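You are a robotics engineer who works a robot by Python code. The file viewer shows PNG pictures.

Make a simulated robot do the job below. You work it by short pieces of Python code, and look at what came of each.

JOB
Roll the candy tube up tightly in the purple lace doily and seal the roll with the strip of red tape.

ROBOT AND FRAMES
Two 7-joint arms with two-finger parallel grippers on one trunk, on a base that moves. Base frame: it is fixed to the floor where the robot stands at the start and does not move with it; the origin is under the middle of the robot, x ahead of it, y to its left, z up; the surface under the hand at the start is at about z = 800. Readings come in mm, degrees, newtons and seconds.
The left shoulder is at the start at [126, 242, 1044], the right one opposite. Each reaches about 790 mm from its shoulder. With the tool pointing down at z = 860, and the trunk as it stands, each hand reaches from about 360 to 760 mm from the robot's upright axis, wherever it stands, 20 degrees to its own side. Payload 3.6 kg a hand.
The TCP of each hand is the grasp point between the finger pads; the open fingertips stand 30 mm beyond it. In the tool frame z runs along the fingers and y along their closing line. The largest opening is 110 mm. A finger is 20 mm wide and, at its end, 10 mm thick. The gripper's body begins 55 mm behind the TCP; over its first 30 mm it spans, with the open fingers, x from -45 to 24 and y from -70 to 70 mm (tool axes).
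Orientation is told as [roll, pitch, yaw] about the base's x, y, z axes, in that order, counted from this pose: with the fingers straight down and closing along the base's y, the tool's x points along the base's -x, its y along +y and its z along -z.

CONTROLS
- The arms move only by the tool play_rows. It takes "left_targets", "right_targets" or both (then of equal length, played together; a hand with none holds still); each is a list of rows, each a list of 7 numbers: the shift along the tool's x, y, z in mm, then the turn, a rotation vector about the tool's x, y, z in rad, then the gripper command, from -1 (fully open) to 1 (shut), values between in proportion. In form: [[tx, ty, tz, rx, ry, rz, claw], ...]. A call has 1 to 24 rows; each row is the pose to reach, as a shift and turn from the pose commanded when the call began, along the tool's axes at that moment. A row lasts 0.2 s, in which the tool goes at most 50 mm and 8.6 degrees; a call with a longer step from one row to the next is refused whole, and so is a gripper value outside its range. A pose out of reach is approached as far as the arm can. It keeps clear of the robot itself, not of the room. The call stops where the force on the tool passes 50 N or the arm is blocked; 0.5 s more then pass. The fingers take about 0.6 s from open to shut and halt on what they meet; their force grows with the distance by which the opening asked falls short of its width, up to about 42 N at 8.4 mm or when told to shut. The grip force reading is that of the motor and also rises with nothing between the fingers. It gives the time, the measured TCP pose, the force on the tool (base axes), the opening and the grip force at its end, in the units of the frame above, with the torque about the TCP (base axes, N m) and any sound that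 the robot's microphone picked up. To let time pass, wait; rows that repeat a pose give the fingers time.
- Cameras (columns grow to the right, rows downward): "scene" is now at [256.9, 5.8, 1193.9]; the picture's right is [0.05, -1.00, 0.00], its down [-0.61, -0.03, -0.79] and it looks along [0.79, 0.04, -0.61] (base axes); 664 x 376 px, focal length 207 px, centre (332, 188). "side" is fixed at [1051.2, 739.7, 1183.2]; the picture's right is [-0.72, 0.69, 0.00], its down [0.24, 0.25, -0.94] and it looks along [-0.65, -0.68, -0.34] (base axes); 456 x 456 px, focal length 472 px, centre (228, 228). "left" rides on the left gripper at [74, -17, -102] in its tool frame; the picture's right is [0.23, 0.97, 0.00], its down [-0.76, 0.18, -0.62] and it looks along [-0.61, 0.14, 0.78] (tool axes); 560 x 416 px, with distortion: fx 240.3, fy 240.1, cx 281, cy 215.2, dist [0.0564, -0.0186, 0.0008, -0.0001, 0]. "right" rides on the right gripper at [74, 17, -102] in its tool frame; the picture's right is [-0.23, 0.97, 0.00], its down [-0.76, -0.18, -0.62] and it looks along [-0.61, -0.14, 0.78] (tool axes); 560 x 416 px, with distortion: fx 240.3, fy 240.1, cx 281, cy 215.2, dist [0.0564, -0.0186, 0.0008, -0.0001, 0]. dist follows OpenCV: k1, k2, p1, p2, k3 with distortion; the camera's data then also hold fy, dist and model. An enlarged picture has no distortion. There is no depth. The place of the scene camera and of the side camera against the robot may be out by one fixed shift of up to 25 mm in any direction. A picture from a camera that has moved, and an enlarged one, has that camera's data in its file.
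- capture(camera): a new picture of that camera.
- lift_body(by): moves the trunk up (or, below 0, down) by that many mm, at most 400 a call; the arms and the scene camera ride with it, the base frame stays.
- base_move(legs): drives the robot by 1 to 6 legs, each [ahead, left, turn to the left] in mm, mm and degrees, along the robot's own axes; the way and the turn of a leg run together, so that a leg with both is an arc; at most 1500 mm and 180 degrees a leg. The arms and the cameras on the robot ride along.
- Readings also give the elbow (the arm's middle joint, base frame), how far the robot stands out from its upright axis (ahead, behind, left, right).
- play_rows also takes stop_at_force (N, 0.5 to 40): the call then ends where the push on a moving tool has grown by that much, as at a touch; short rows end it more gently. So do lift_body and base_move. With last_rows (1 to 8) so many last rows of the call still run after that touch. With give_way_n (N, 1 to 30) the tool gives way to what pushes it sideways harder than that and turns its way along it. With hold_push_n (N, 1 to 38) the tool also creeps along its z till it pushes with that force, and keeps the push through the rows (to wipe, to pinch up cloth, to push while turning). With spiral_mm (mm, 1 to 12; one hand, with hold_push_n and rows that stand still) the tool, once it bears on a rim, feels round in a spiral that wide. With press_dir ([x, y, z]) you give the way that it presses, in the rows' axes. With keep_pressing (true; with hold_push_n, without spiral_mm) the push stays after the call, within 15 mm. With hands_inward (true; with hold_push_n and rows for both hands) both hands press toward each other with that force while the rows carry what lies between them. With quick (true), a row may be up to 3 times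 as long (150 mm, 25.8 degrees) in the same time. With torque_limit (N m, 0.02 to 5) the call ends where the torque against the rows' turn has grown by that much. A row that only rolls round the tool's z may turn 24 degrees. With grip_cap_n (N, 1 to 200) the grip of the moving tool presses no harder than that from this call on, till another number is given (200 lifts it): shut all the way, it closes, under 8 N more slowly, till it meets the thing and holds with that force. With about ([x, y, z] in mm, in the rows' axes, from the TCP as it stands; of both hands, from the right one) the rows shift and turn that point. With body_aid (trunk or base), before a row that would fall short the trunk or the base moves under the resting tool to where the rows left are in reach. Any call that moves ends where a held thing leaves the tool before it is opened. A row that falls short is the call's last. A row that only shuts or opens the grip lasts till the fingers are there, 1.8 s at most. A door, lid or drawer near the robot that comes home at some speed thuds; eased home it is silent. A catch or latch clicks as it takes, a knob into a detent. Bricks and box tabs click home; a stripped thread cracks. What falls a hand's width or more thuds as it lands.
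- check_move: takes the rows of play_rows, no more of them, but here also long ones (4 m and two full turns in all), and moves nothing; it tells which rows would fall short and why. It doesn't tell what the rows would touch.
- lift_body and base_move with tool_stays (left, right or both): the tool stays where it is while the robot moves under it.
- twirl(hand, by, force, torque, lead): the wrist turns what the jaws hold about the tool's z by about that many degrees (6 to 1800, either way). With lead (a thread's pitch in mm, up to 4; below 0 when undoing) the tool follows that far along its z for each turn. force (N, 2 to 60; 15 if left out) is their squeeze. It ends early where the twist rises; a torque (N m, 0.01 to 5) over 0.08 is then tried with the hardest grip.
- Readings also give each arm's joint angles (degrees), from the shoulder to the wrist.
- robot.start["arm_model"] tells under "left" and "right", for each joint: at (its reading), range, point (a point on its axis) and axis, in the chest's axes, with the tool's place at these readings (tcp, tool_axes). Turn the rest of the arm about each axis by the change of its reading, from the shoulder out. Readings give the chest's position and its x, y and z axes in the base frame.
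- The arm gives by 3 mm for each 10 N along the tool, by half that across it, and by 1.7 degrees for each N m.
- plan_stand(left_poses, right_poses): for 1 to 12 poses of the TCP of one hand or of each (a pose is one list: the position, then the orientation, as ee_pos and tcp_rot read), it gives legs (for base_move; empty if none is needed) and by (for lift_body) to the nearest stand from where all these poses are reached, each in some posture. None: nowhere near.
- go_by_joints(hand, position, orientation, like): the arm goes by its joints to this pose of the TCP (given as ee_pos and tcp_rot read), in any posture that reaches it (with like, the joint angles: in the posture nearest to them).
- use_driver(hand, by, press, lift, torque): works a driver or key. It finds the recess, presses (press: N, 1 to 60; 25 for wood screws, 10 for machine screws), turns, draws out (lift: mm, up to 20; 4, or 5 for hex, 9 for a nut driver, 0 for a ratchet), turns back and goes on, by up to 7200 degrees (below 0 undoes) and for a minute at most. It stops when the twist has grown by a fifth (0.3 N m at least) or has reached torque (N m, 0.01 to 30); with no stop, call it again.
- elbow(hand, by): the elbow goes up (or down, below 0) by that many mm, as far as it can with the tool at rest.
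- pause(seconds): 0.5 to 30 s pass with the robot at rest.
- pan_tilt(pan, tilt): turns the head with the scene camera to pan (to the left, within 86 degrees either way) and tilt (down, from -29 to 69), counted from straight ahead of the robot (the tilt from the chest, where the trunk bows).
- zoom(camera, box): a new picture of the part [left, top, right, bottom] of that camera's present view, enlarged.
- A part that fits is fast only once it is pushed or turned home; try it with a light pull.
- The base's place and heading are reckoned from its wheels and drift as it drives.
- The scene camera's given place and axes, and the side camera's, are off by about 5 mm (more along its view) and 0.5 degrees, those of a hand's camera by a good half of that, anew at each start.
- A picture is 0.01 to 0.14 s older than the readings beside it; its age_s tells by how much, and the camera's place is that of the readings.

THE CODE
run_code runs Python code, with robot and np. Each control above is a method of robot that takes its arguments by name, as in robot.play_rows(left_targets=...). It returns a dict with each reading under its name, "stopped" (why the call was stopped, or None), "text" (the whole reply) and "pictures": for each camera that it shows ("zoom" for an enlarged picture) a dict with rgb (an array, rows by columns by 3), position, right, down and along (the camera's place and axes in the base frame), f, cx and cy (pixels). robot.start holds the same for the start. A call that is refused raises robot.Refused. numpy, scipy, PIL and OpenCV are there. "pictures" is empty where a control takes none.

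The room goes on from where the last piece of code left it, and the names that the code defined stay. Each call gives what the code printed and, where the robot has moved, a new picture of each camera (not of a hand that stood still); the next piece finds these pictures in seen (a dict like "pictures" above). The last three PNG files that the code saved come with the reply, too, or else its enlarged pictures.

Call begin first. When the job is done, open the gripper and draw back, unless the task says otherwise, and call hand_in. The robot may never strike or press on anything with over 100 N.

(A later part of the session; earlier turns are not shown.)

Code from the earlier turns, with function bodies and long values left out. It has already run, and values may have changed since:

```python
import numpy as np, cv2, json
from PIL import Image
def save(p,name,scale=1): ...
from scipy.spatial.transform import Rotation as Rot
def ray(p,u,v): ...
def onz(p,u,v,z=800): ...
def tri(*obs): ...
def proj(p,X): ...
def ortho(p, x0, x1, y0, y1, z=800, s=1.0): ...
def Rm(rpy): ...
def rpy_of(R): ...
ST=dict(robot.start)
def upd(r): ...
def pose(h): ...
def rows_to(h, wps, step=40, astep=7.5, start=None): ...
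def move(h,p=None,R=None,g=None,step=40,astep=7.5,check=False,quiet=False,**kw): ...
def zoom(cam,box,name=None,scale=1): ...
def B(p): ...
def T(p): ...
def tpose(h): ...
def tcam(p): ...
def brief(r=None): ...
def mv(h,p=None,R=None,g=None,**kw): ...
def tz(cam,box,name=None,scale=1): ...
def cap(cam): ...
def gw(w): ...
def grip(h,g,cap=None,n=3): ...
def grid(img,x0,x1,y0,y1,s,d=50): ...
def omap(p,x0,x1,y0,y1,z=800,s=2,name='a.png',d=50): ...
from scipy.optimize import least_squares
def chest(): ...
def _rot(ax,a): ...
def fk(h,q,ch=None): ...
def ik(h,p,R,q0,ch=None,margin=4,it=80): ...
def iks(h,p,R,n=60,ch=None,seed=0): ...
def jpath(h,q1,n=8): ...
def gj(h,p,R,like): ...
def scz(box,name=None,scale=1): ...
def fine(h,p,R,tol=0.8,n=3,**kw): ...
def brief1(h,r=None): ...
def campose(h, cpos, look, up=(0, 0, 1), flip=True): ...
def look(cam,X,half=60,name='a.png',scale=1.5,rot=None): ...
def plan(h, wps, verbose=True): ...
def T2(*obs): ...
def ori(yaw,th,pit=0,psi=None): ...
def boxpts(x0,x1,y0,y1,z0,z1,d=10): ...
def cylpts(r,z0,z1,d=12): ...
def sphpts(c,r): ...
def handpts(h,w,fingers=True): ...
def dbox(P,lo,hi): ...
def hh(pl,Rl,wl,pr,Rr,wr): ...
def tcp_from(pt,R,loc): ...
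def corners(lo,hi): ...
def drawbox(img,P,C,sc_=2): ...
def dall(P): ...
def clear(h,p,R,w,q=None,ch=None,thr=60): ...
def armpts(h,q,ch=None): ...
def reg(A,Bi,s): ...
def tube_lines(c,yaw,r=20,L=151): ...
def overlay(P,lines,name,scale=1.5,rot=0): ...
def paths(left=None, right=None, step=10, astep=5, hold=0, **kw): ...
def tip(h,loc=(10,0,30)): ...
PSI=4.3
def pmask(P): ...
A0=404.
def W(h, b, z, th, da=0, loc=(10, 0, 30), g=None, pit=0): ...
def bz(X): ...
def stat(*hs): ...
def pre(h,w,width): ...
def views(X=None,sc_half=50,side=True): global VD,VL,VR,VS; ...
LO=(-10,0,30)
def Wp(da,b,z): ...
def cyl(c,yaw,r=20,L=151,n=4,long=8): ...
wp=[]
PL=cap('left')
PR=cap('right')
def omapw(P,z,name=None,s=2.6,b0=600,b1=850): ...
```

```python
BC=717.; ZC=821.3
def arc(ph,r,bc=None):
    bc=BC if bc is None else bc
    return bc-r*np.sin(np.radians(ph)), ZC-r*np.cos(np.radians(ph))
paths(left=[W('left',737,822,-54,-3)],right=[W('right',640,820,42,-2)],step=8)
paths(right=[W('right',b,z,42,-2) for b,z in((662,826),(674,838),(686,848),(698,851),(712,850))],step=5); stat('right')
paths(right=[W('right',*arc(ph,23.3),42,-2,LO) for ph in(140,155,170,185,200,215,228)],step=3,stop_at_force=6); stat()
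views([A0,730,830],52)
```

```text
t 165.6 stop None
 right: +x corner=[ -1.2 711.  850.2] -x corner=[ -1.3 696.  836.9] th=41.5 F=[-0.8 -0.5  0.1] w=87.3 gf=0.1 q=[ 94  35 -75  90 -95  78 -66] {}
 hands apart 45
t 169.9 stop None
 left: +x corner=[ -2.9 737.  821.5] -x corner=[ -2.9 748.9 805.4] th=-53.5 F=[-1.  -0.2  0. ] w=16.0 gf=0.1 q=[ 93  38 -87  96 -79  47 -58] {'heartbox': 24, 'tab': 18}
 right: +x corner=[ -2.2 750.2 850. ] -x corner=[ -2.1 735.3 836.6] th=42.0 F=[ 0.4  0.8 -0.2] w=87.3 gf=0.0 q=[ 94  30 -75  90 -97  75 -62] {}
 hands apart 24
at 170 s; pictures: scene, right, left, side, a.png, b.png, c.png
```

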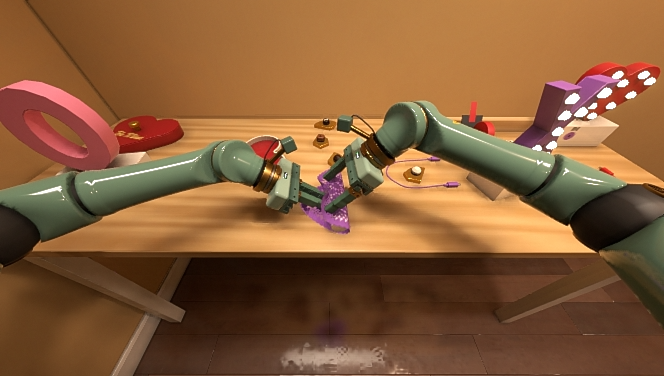

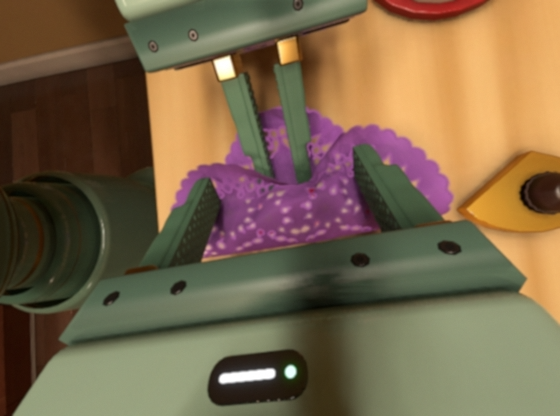

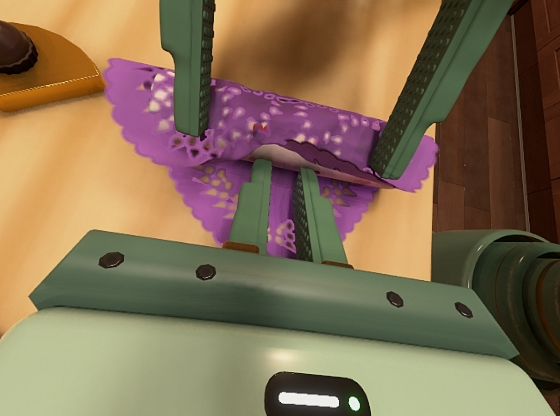

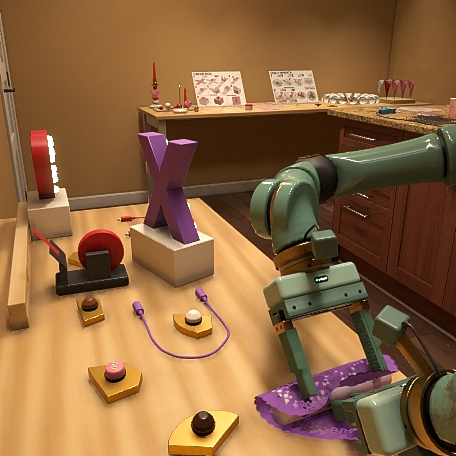

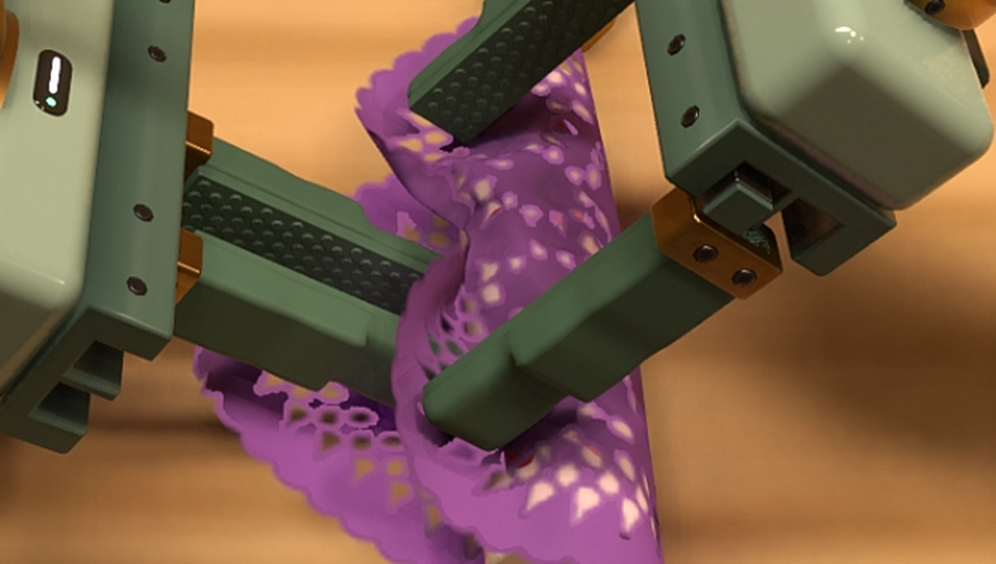

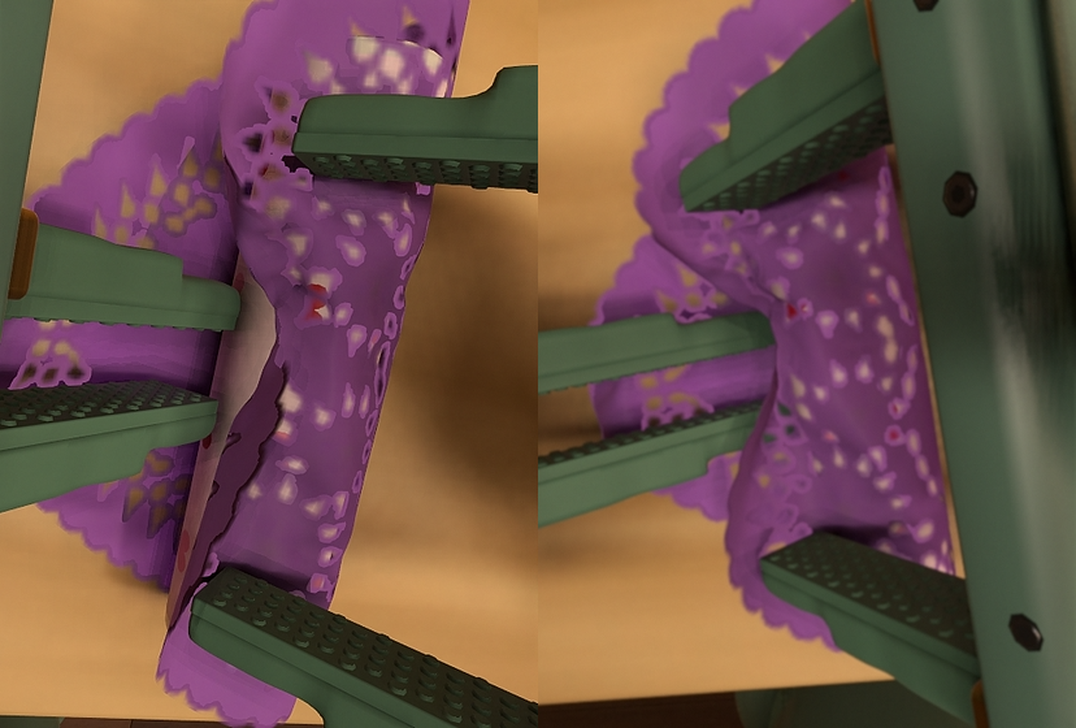

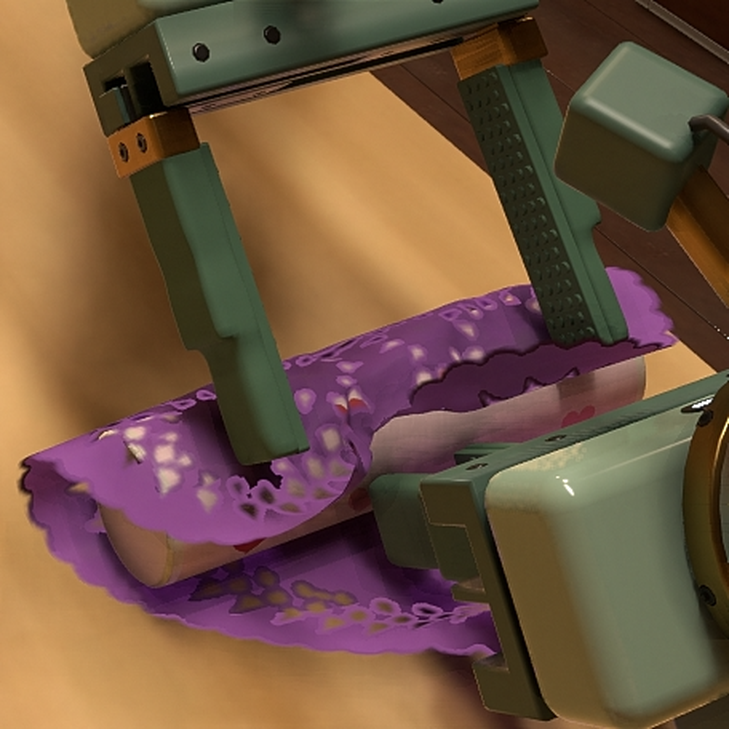

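```python
def paddle(th,ext,gap,da=-2,g=None,bc=None):
    ph=270-th; b,z=arc(ph,21.5+gap,bc)
    return W('right',b+ext*np.sin(np.radians(th)),z-ext*np.cos(np.radians(th)),th,da,LO,g)
paths(left=[W('left',765,830,-52,-3),W('left',800,865,-45,-3)],step=8)
paths(right=[paddle(48,8,1.5),paddle(52,26,1.5)],step=3,astep=2,stop_at_force=6); stat()
paths(right=[paddle(52,26,1.5,g=gw(w)) for w in range(80,29,-10)],hold=2); stat('right')
views([A0,730,830],52)
```

```text
t 175.0 stop stopped in row 9 (right hand): the force on the tool changed by as much as was asked; the commanded pose now lies on the row's line, as far along as the tool got
 left: +x corner=[ -3.7 800.6 866.7] -x corner=[ -3.8 814.6 852.4] th=-45.3 F=[-0.  -0.2  0.2] w=16.0 gf=0.0 q=[105  45 -90 100 -80  59 -58] {}
 right: +x corner=[ -2.1 761.9 842.6] -x corner=[ -2.  749.6 826.8] th=51.9 F=[0.8 2.1 4.2] w=87.3 gf=0.5 q=[ 86  30 -71  89 -92  68 -66] {}
 hands apart 51
t 184.2 stop None
 right: +x corner=[ -2.8 763.3 836.6] -x corner=[ -3.  750.9 820.9] th=51.6 F=[ 0.4 -0.2 -0.1] w=29.3 gf=0.5 q=[ 86  30 -71  89 -92  68 -66] {}
 hands apart 48
at 184 s; pictures: scene, right, left, side, a.png, b.png, c.png
```

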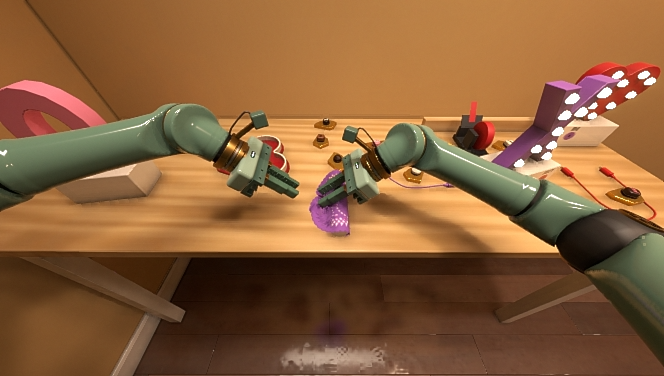

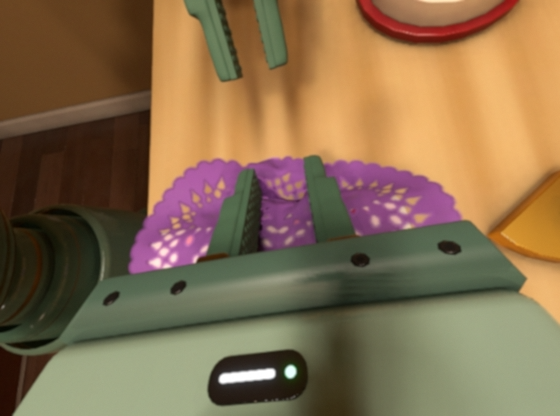

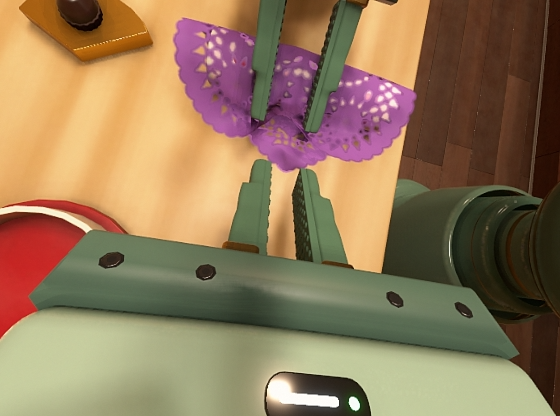

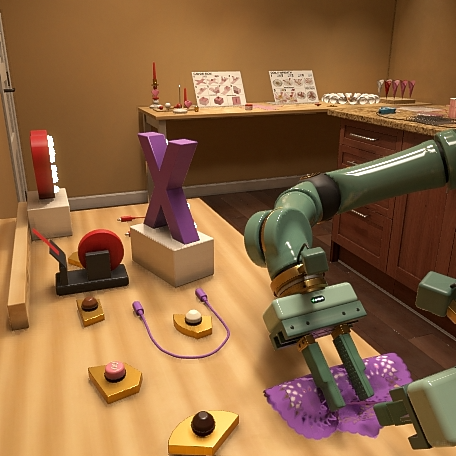

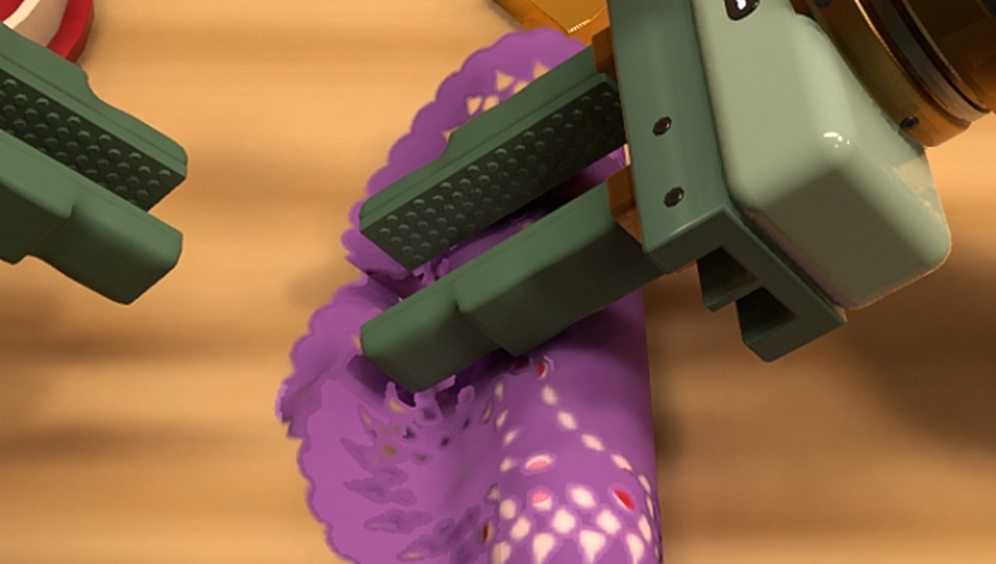

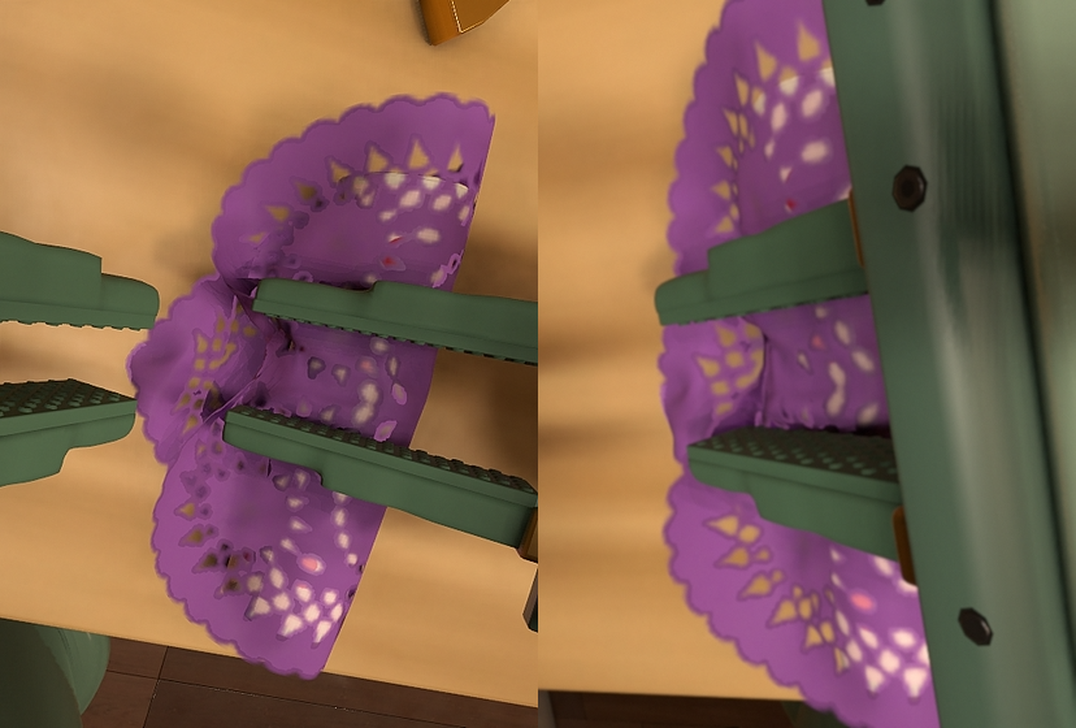

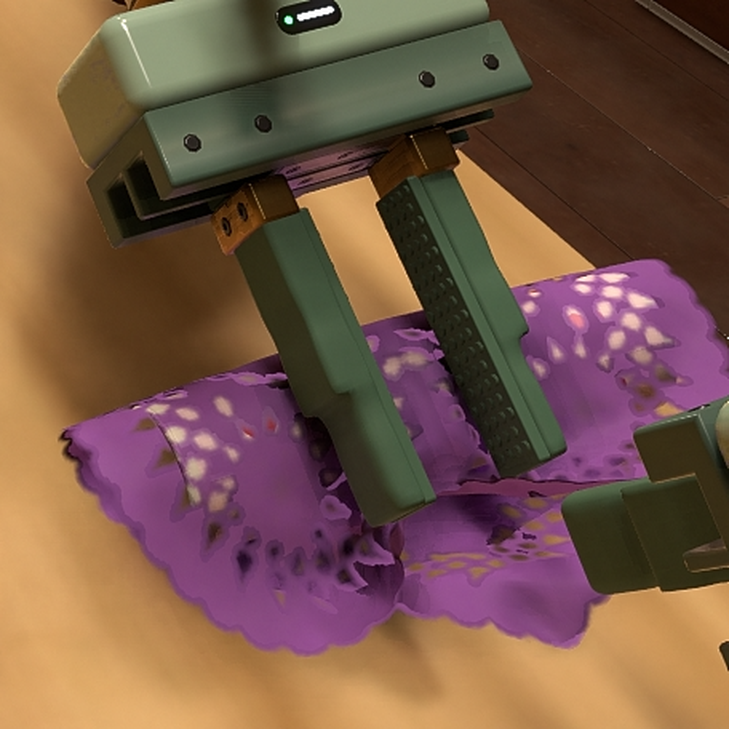

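```python
paths(right=[W('right',760,833,52,-2,LO),W('right',755,860,48,-2,LO),W('right',690,880,42,-2,LO,g=gw(80))],step=6); stat()
r=upd(robot.pause(seconds=1.5))
views([A0,735,825],55)
```

```text
t 188.4 stop None
 left: +x corner=[ -3.4 800.3 866.3] -x corner=[ -3.4 814.4 852.1] th=-45.2 F=[ 0.4 -0.4 -1. ] w=16.0 gf=0.1 q=[105  45 -90 100 -80  59 -58] {}
 right: +x corner=[ -0.9 707.3 893.9] -x corner=[ -0.8 692.5 880.5] th=41.9 F=[-0.  -0.4 -0.1] w=80.2 gf=0.1 q=[ 98  35 -73  91 -94  81 -66] {}
 hands apart 99
at 190 s; pictures: scene, right, side, a.png, b.png, c.png
```

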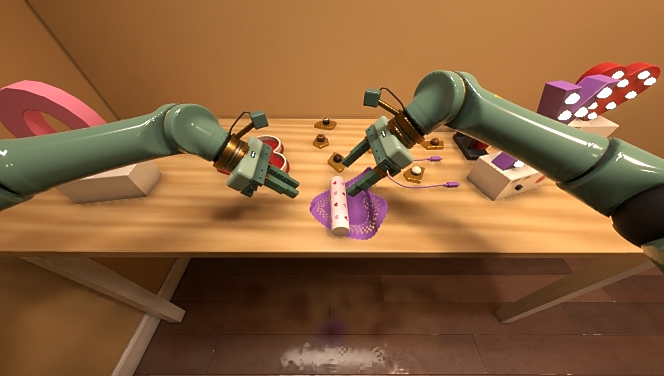

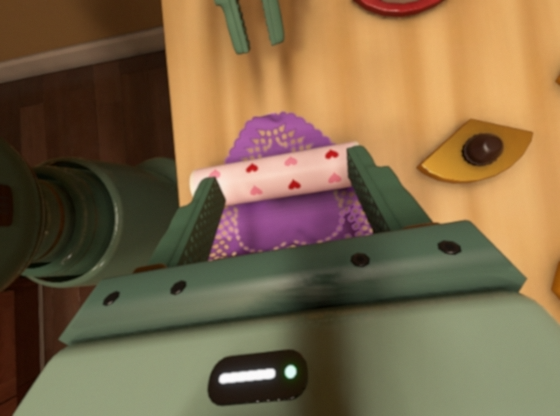

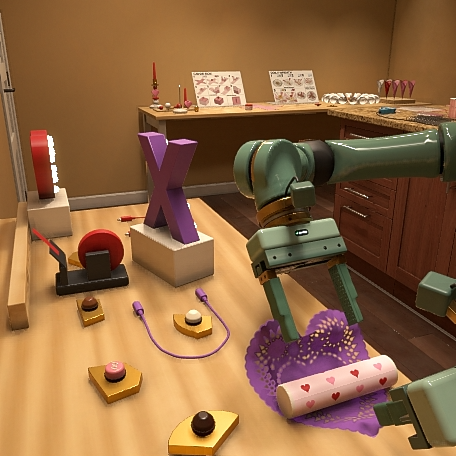

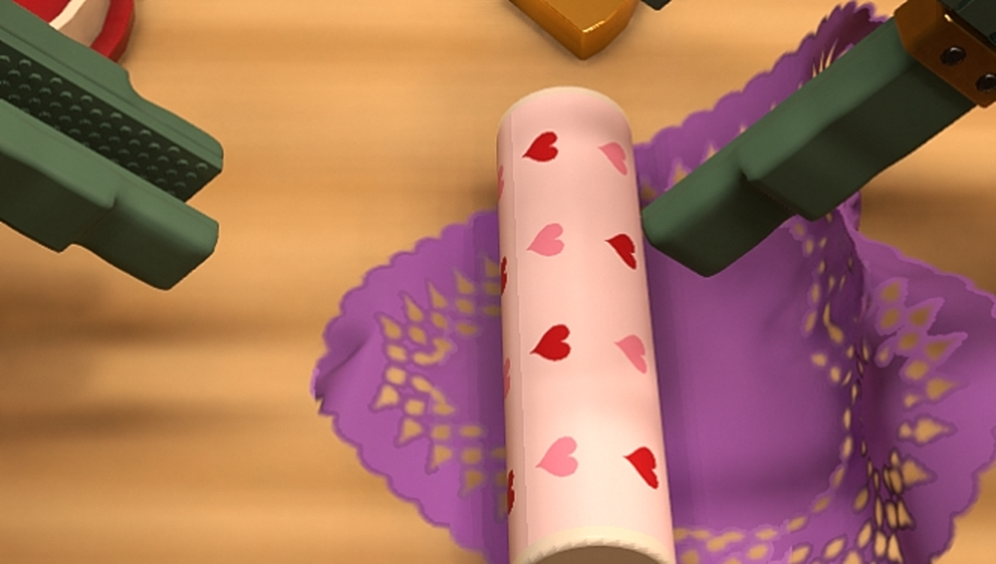

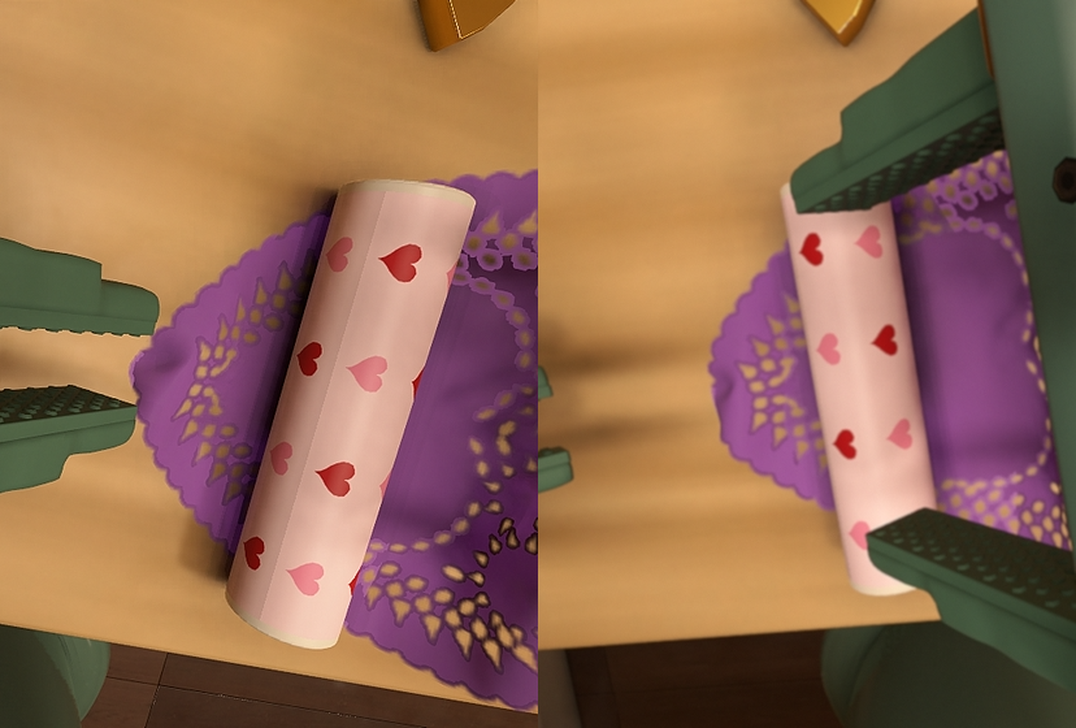

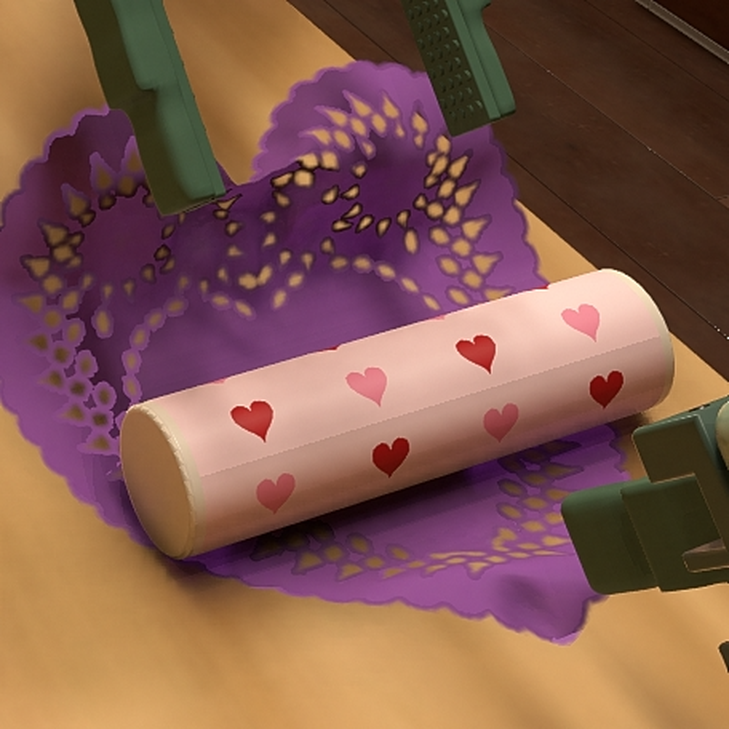

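```python
def Rz(a): return Rot.from_euler('z',a,degrees=True).as_matrix()
def Ry(a): return Rot.from_euler('y',a,degrees=True).as_matrix()
def Rx(a): return Rot.from_euler('x',a,degrees=True).as_matrix()
for pit,turn in((-75,25),(-65,30),(-60,35)):
  for cp_ in([200,640,860],[210,640,890]):
    R=Rz(turn)@Ry(pit)@Rm([0,0,-90]); p=np.array(cp_)-R@np.array([74,17,-102.])
    q,e=ik('right',p,R,ST['right_joint angles'])
    P=dict(position=np.array(cp_,float),right=R@[-.23,.97,0],down=R@[-.76,-.18,-.62],along=R@[-.61,-.14,.78],f=240,cx=281,cy=215)
    print(pit,turn,p,q.round(),round(e,3),clear('right',p,R,100,q),proj(P,[[400,640,830],[400,720,820],[330,640,830]]).round().tolist())
```

```text
-75 25 [316.6 612.7 817.2] [  -3.  -19.    3.  138. -160.   65. -157.] 0.094 {'tab': -46} [[327.0, 149.0], [307.0, 38.0], [307.0, 152.0]]
-75 25 [326.6 612.7 847.2] [   1.   -2.   -4.  140. -160.   58. -136.] 0.171 {'tab': -16} [[288.0, 154.0], [265.0, 43.0], [249.0, 158.0]]
-65 30 [310.8 618.5 801.5] [   0.   14.   -9.  139. -160.   61. -123.] 0.22 {'tab': -59} [[368.0, 167.0], [362.0, 55.0], [347.0, 167.0]]
-65 30 [320.8 618.5 831.5] [  12.   36.  -16.  140. -160.   59.  -97.] 0.235 {'tab': -29} [[327.0, 167.0], [319.0, 58.0], [288.0, 166.0]]
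-60 35 [307.8 625.2 794.3] [  10.   31.  -14.  137. -160.   66. -109.] 0.192 {'tab': -64} [[386.0, 189.0], [388.0, 79.0], [365.0, 187.0]]
-60 35 [317.8 625.2 824.3] [  21.   49.  -25.  140. -160.   62.  -85.] 0.272 {'tab': -34} [[344.0, 185.0], [345.0, 79.0], [305.0, 181.0]]
at 190 s; pictures: none, as the robot has not moved
```

```python
paths(right=[W('right',690,915,40,-2,LO),W('right',590,890,35,-10,LO)],left=[W('left',790,880,-35,-3),W('left',760,890,-25,-3,g=gw(80))],step=12); stat()
VS=look('scene',[400,685,825],55,'a.png'); VD=tz('side',[230,286,400,456],'c.png',1.8)
VL=look('left',[400,680,825],170,None); VR=look('right',[400,670,825],170,None)
a=Image.fromarray(np.asarray(VL['rgb']).astype(np.uint8)).rotate(-90,expand=True); b=Image.fromarray(np.asarray(VR['rgb']).astype(np.uint8)).rotate(90,expand=True)
im=Image.fromarray(np.hstack([np.asarray(a),np.asarray(b)])); im.resize((int(im.width*1.5),int(im.height*1.5)),Image.LANCZOS).save('b.png')
```

```text
t 192.9 stop None
 left: +x corner=[ -2.7 759.8 888.6] -x corner=[ -2.7 777.9 880. ] th=-25.2 F=[ 0.   0.8 -0.6] w=80.3 gf=0.0 q=[120  29 -98  94 -91  75 -46] {}
 right: +x corner=[ -9.5 604.5 901.8] -x corner=[ -9.5 588.1 890.3] th=35.0 F=[ 0.1  0.1 -1. ] w=80.2 gf=0.0 q=[103  46 -76  92 -94  92 -77] {}
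 hands apart 126
at 193 s; pictures: scene, right, left, side, a.png, c.png, b.png
```

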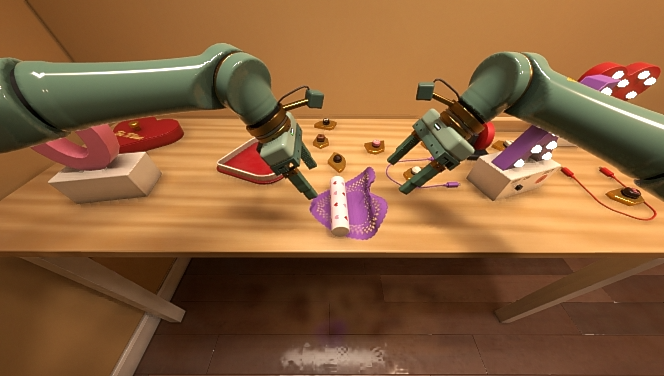

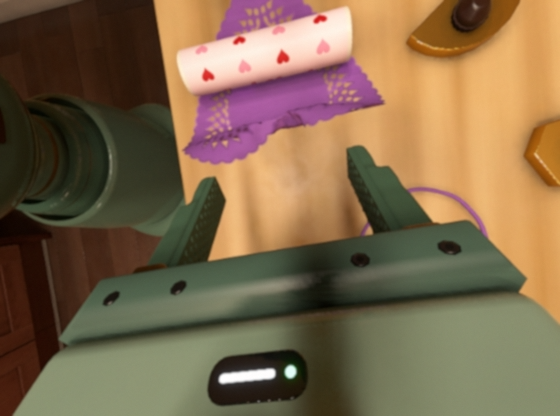

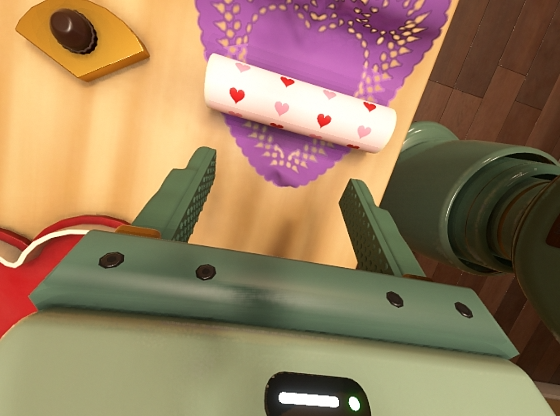

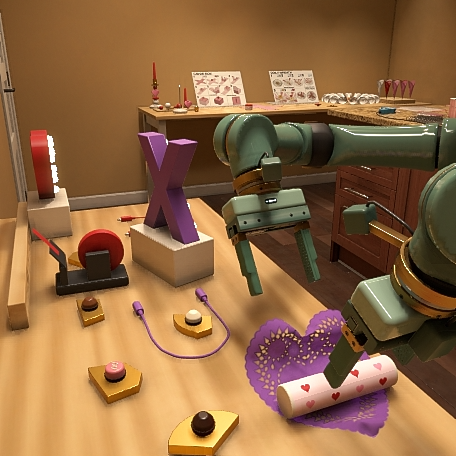

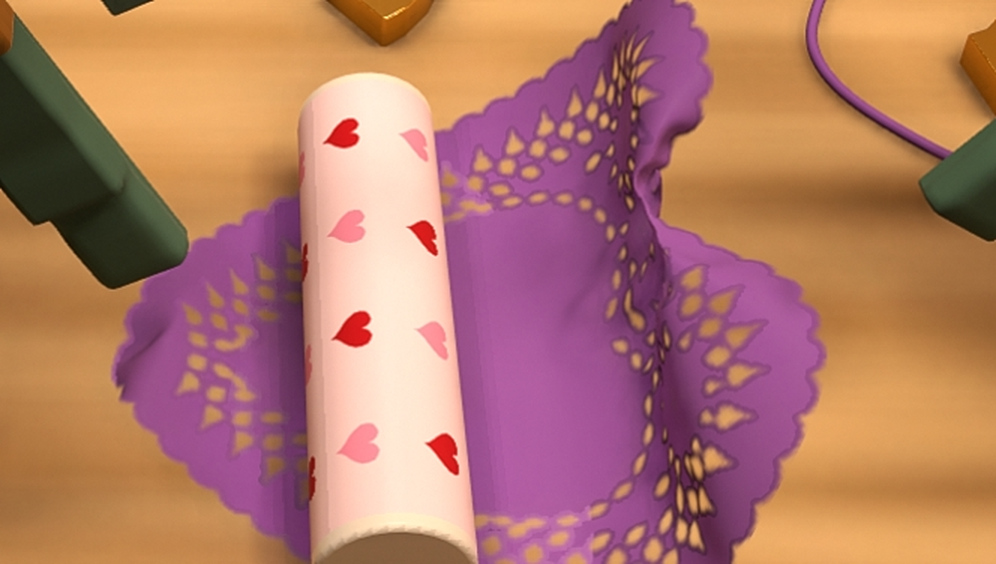

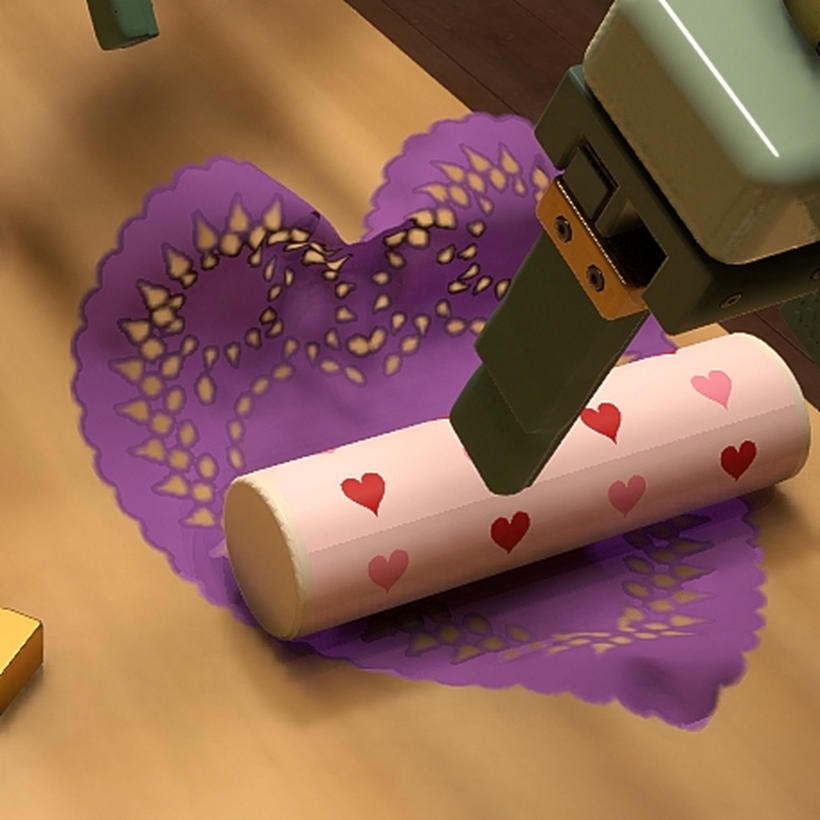

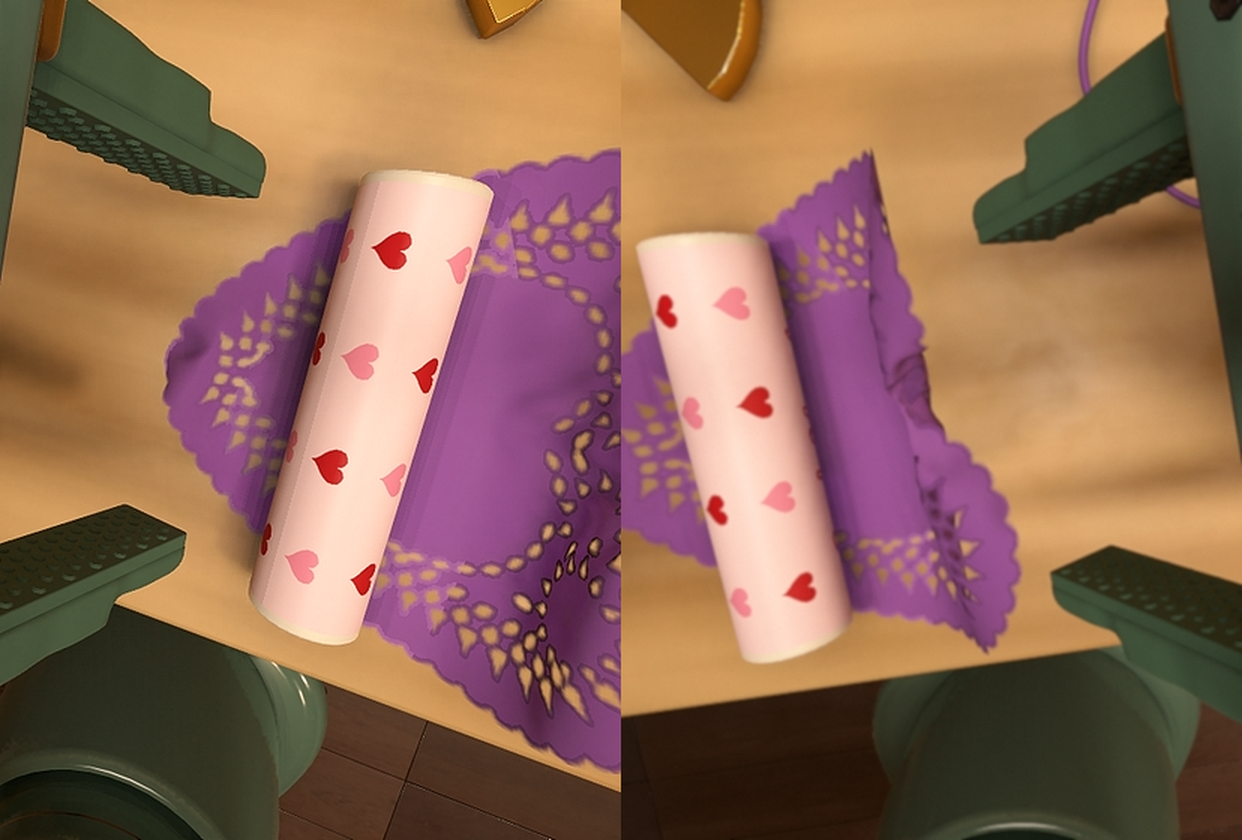

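```python
def fit_tube(obs,x0):
    # obs: list of (P, list of outline pixels); distance of each outline ray from the axis = 20
    def f(x):
        c=np.array([x[0],x[1],ZC]); u=np.array([np.cos(np.radians(x[2])),np.sin(np.radians(x[2])),0]); res=[]
        for P,px in obs:
            for uu,vv in px:
                o,d=ray(P,uu,vv); n=np.cross(u,d); n/=np.linalg.norm(n); res.append(abs((o-c)@n)-20)
        return res+[1e-3*(x[0]-x0[0])]
    r=least_squares(f,x0); return r.x,r.fun
def unL(x,y,s=1.5): return (y/s, 415-x/s)          # left picture was turned clockwise
def unR(x,y,s=1.5): return (559-y/s,(x-416*s)/s)    # right picture was turned anticlockwise
x,res=fit_tube([(VL,[unL(358,185),unL(252,585),unL(491,200),unL(362,625)]),(VR,[unR(639,255),unR(742,650),unR(769,250),unR(848,610)])],[385,715,4]); print(x,res)
h1=tri((VL,*unL(392,251)),(VR,*unR(667,312)),(VS,342/1.5,135/1.5)); h4=tri((VL,*unL(302,566)),(VR,*unR(741,602)),(VS,359/1.5,444/1.5)); print(h1,h4,'centre a',(h1[0][0]+h4[0][0])/2)
# side camera offset from hearts
def side_off(P,pts):
    A=np.zeros((3,3));b=np.zeros(3)
    for X,u,v in pts:
        o,d=ray(P,u,v); M=np.eye(3)-np.outer(d,d); A+=M; b+=M@(X-o)
    return np.linalg.solve(A+1e-3*np.eye(3),b)
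DOFF=side_off(VD,[(h1[0],363/1.8,492/1.8),(h4[0],713/1.8,386/1.8)]); print('side offset',DOFF)
VDc=dict(VD); VDc['position']=VD['position']+DOFF
print('notch',tri((VDc,355/1.8,243/1.8),(VS,660/1.5,232/1.5),(VR,*unR(905,390))))
print('far lobe top',tri((VDc,215/1.8,157/1.8),(VS,710/1.5,65/1.5)))
print('near lobe top',tri((VDc,480/1.8,114/1.8),(VS,822/1.5,345/1.5)))
print('far side',tri((VDc,73/1.8,370/1.8),(VS,560/1.5,72/1.5)))
```

```text
[385.  713.7   2.4] [ 0.6 -0.5 -2.8 -2.4 -3.5 -3.3  0.4 -1.1 -0. ]
(array([443.2, 723.9, 833.9]), [0.5, 0.5, 0.4]) (array([340.9, 719.8, 835.4]), [1.1, 1.2, 0.8]) centre a 392.0565752377839
side offset [ 2.  13.7  4.8]
notch (array([404.9, 647.2, 844.1]), [3.7, 4.0, 5.7])
far lobe top (array([435.5, 631.6, 869.2]), [2.7, 2.7])
near lobe top (array([348.5, 620.8, 861.7]), [0.8, 0.8])
far side (array([483.9, 657.7, 828. ]), [7.3, 7.3])
at 193 s; pictures: none, as the robot has not moved
```

```python
PSI=2.8; A0=393.
print(bz([392,709,0]),bz([348.5,620.8,861.7]),bz([435.5,631.6,869.2]),bz([404.9,647.2,844.1]))
def V(h,b,z,th,da=0,g=None,loc=(0,0,30),pit=0,yaw=0):
    # jaws closing across the tube; the point midway between the fingertips at (b,z)
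    R=ori(yaw,th,pit); return (tcp_from(Wp(da,b,z),R,loc),R,g)
w=V('right',612,885,22,-46); pre('right',w,36); print(hh(*W('left',735,822,-50,-2)[:2],60,w[0],w[1],36))
paths(left=[W('left',750,850,-45,-1,g=gw(60)),W('left',738,824,-50,-1)],step=10)
paths(right=[V('right',590,900,22,-46,gw(36)),V('right',612,885,22,-46)],step=15,astep=7); stat()
VS=look('scene',[380,660,840],55,'a.png'); VR=look('right',[350,625,850],130,'b.png'); VL=look('left',[390,715,820],200,'c.png',1.5,-90)
```

```text
[ -2.4 709.1   0. ] [-50.2 623.1 861.7] [ 37.3 629.7 869.2] [  7.5 646.7 844.1]
right [ 110.   47.  -84.  107. -103.   94. -150.] 0.0 {}
121.72990458928025
t 199.1 stop None
 left: +x corner=[ -1.9 739.4 824.2] -x corner=[ -1.9 752.3 809. ] th=-49.7 F=[-0.1  0.4 -0.3] w=60.3 gf=0.1 q=[ 96  37 -88  97 -82  51 -56] {'tab': 23}
 right: +x corner=[-55.7 611.5 883.8] -x corner=[-35.7 611.5 883.7] th=21.8 F=[-0.5  0.9  0.1] w=36.4 gf=0.1 q=[ 109   46  -83  107 -103   94 -150] {}
 hands apart 123
at 199 s; pictures: scene, right, left, side, a.png, b.png, c.png
```

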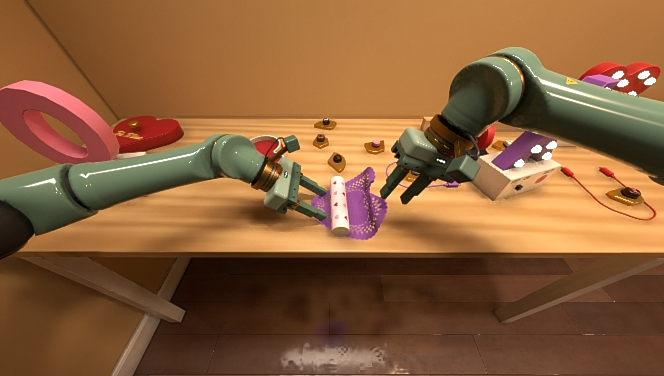

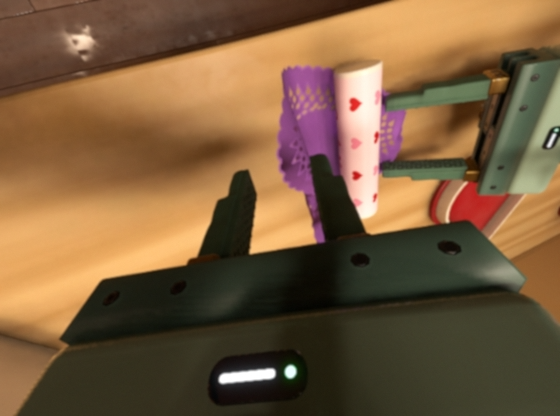

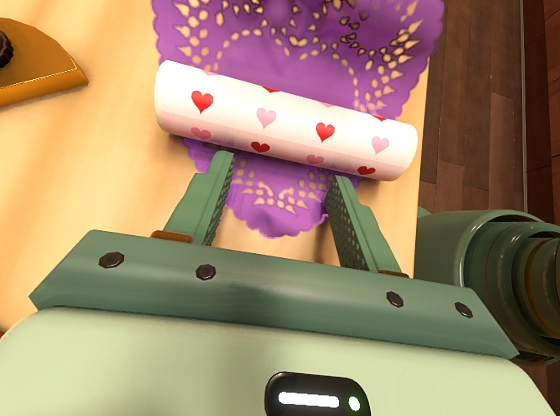

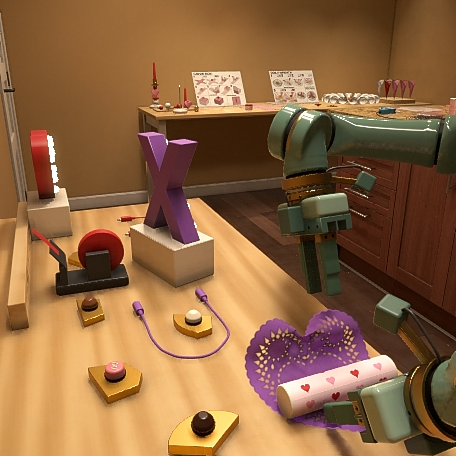

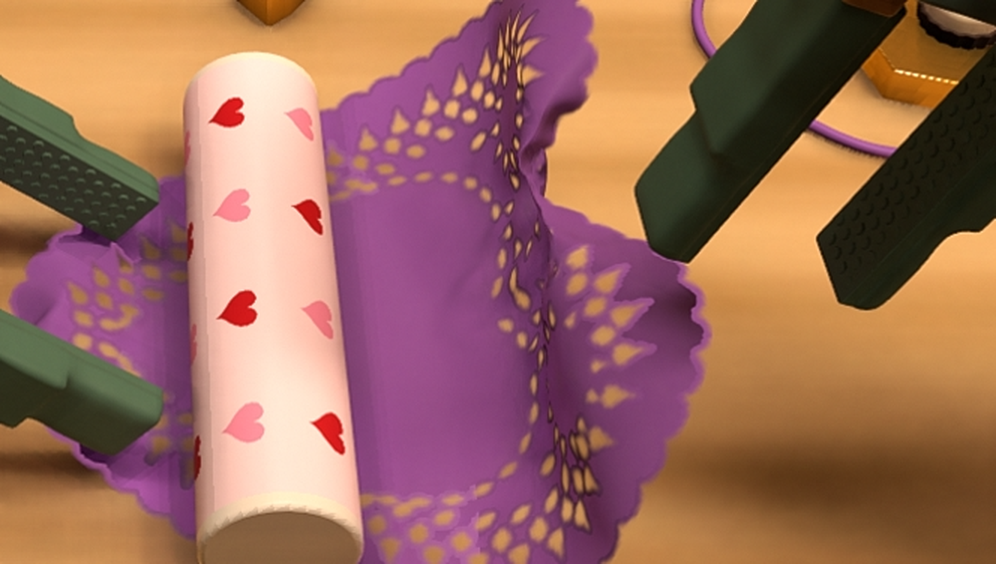

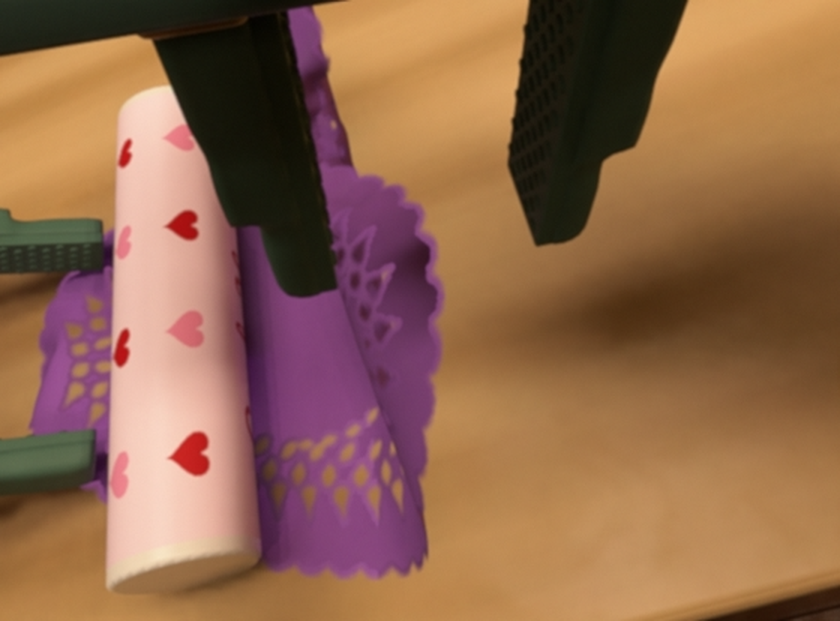

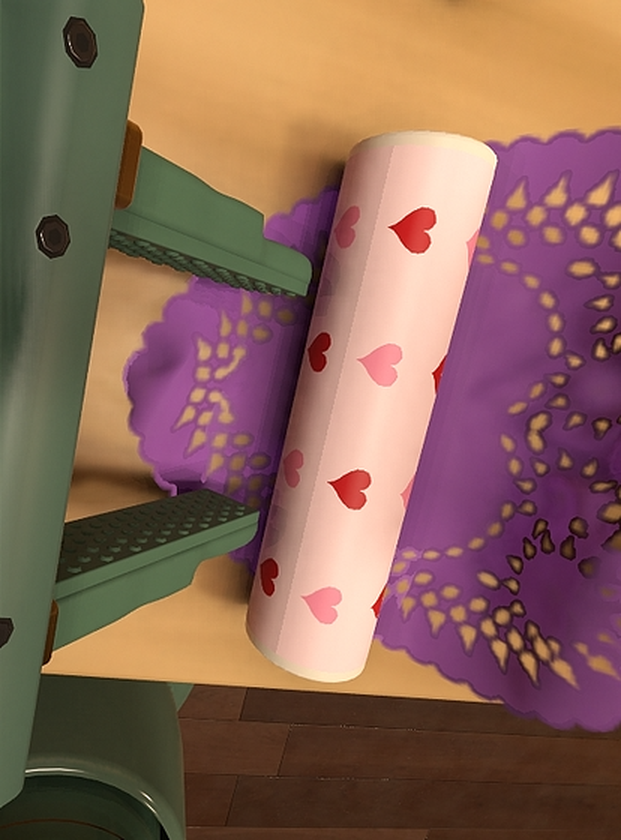

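```python
def u180(x,y,s=1.5): return (559-x/s,415-y/s)
for n,a_,b_ in(('A',(655,303),(395,266)),('B',(645,345),(400,325)),('C',(628,268),(378,228)),('D',(633,393),(393,378)),('edge',(710,338),(443,300))):
    X,e=tri((VS,a_[0]/1.5,a_[1]/1.5),(VR,*u180(*b_))); print(n,bz(X),e)
```

```text
A [-35.6 629.3 852.5] [0.2, 0.2]
B [-47.2 632.8 850. ] [1.6, 1.6]
C [-22.6 632.3 849.8] [0.3, 0.3]
D [-57.8 637.6 847.6] [0.9, 0.9]
edge [-48.3 619.8 854.5] [0.6, 0.6]
at 199 s; pictures: none, as the robot has not moved
```

```python
paths(right=[V('right',606,878,45,-43,gw(32)),V('right',641,844,45,-43)],step=6,astep=5); stat('right')
VS=look('scene',[380,660,840],55,'a.png'); VR=look('right',[350,635,845],110,'b.png')
```

```text
t 202.3 stop None
 right: +x corner=[-53.8 641.8 843.8] -x corner=[-33.8 641.8 843.8] th=45.0 F=[-0.5  0.1 -0.3] w=32.0 gf=0.0 q=[  90   51  -74  107  -89   71 -156] {}
 hands apart 88
at 202 s; pictures: scene, right, side, a.png, b.png
```

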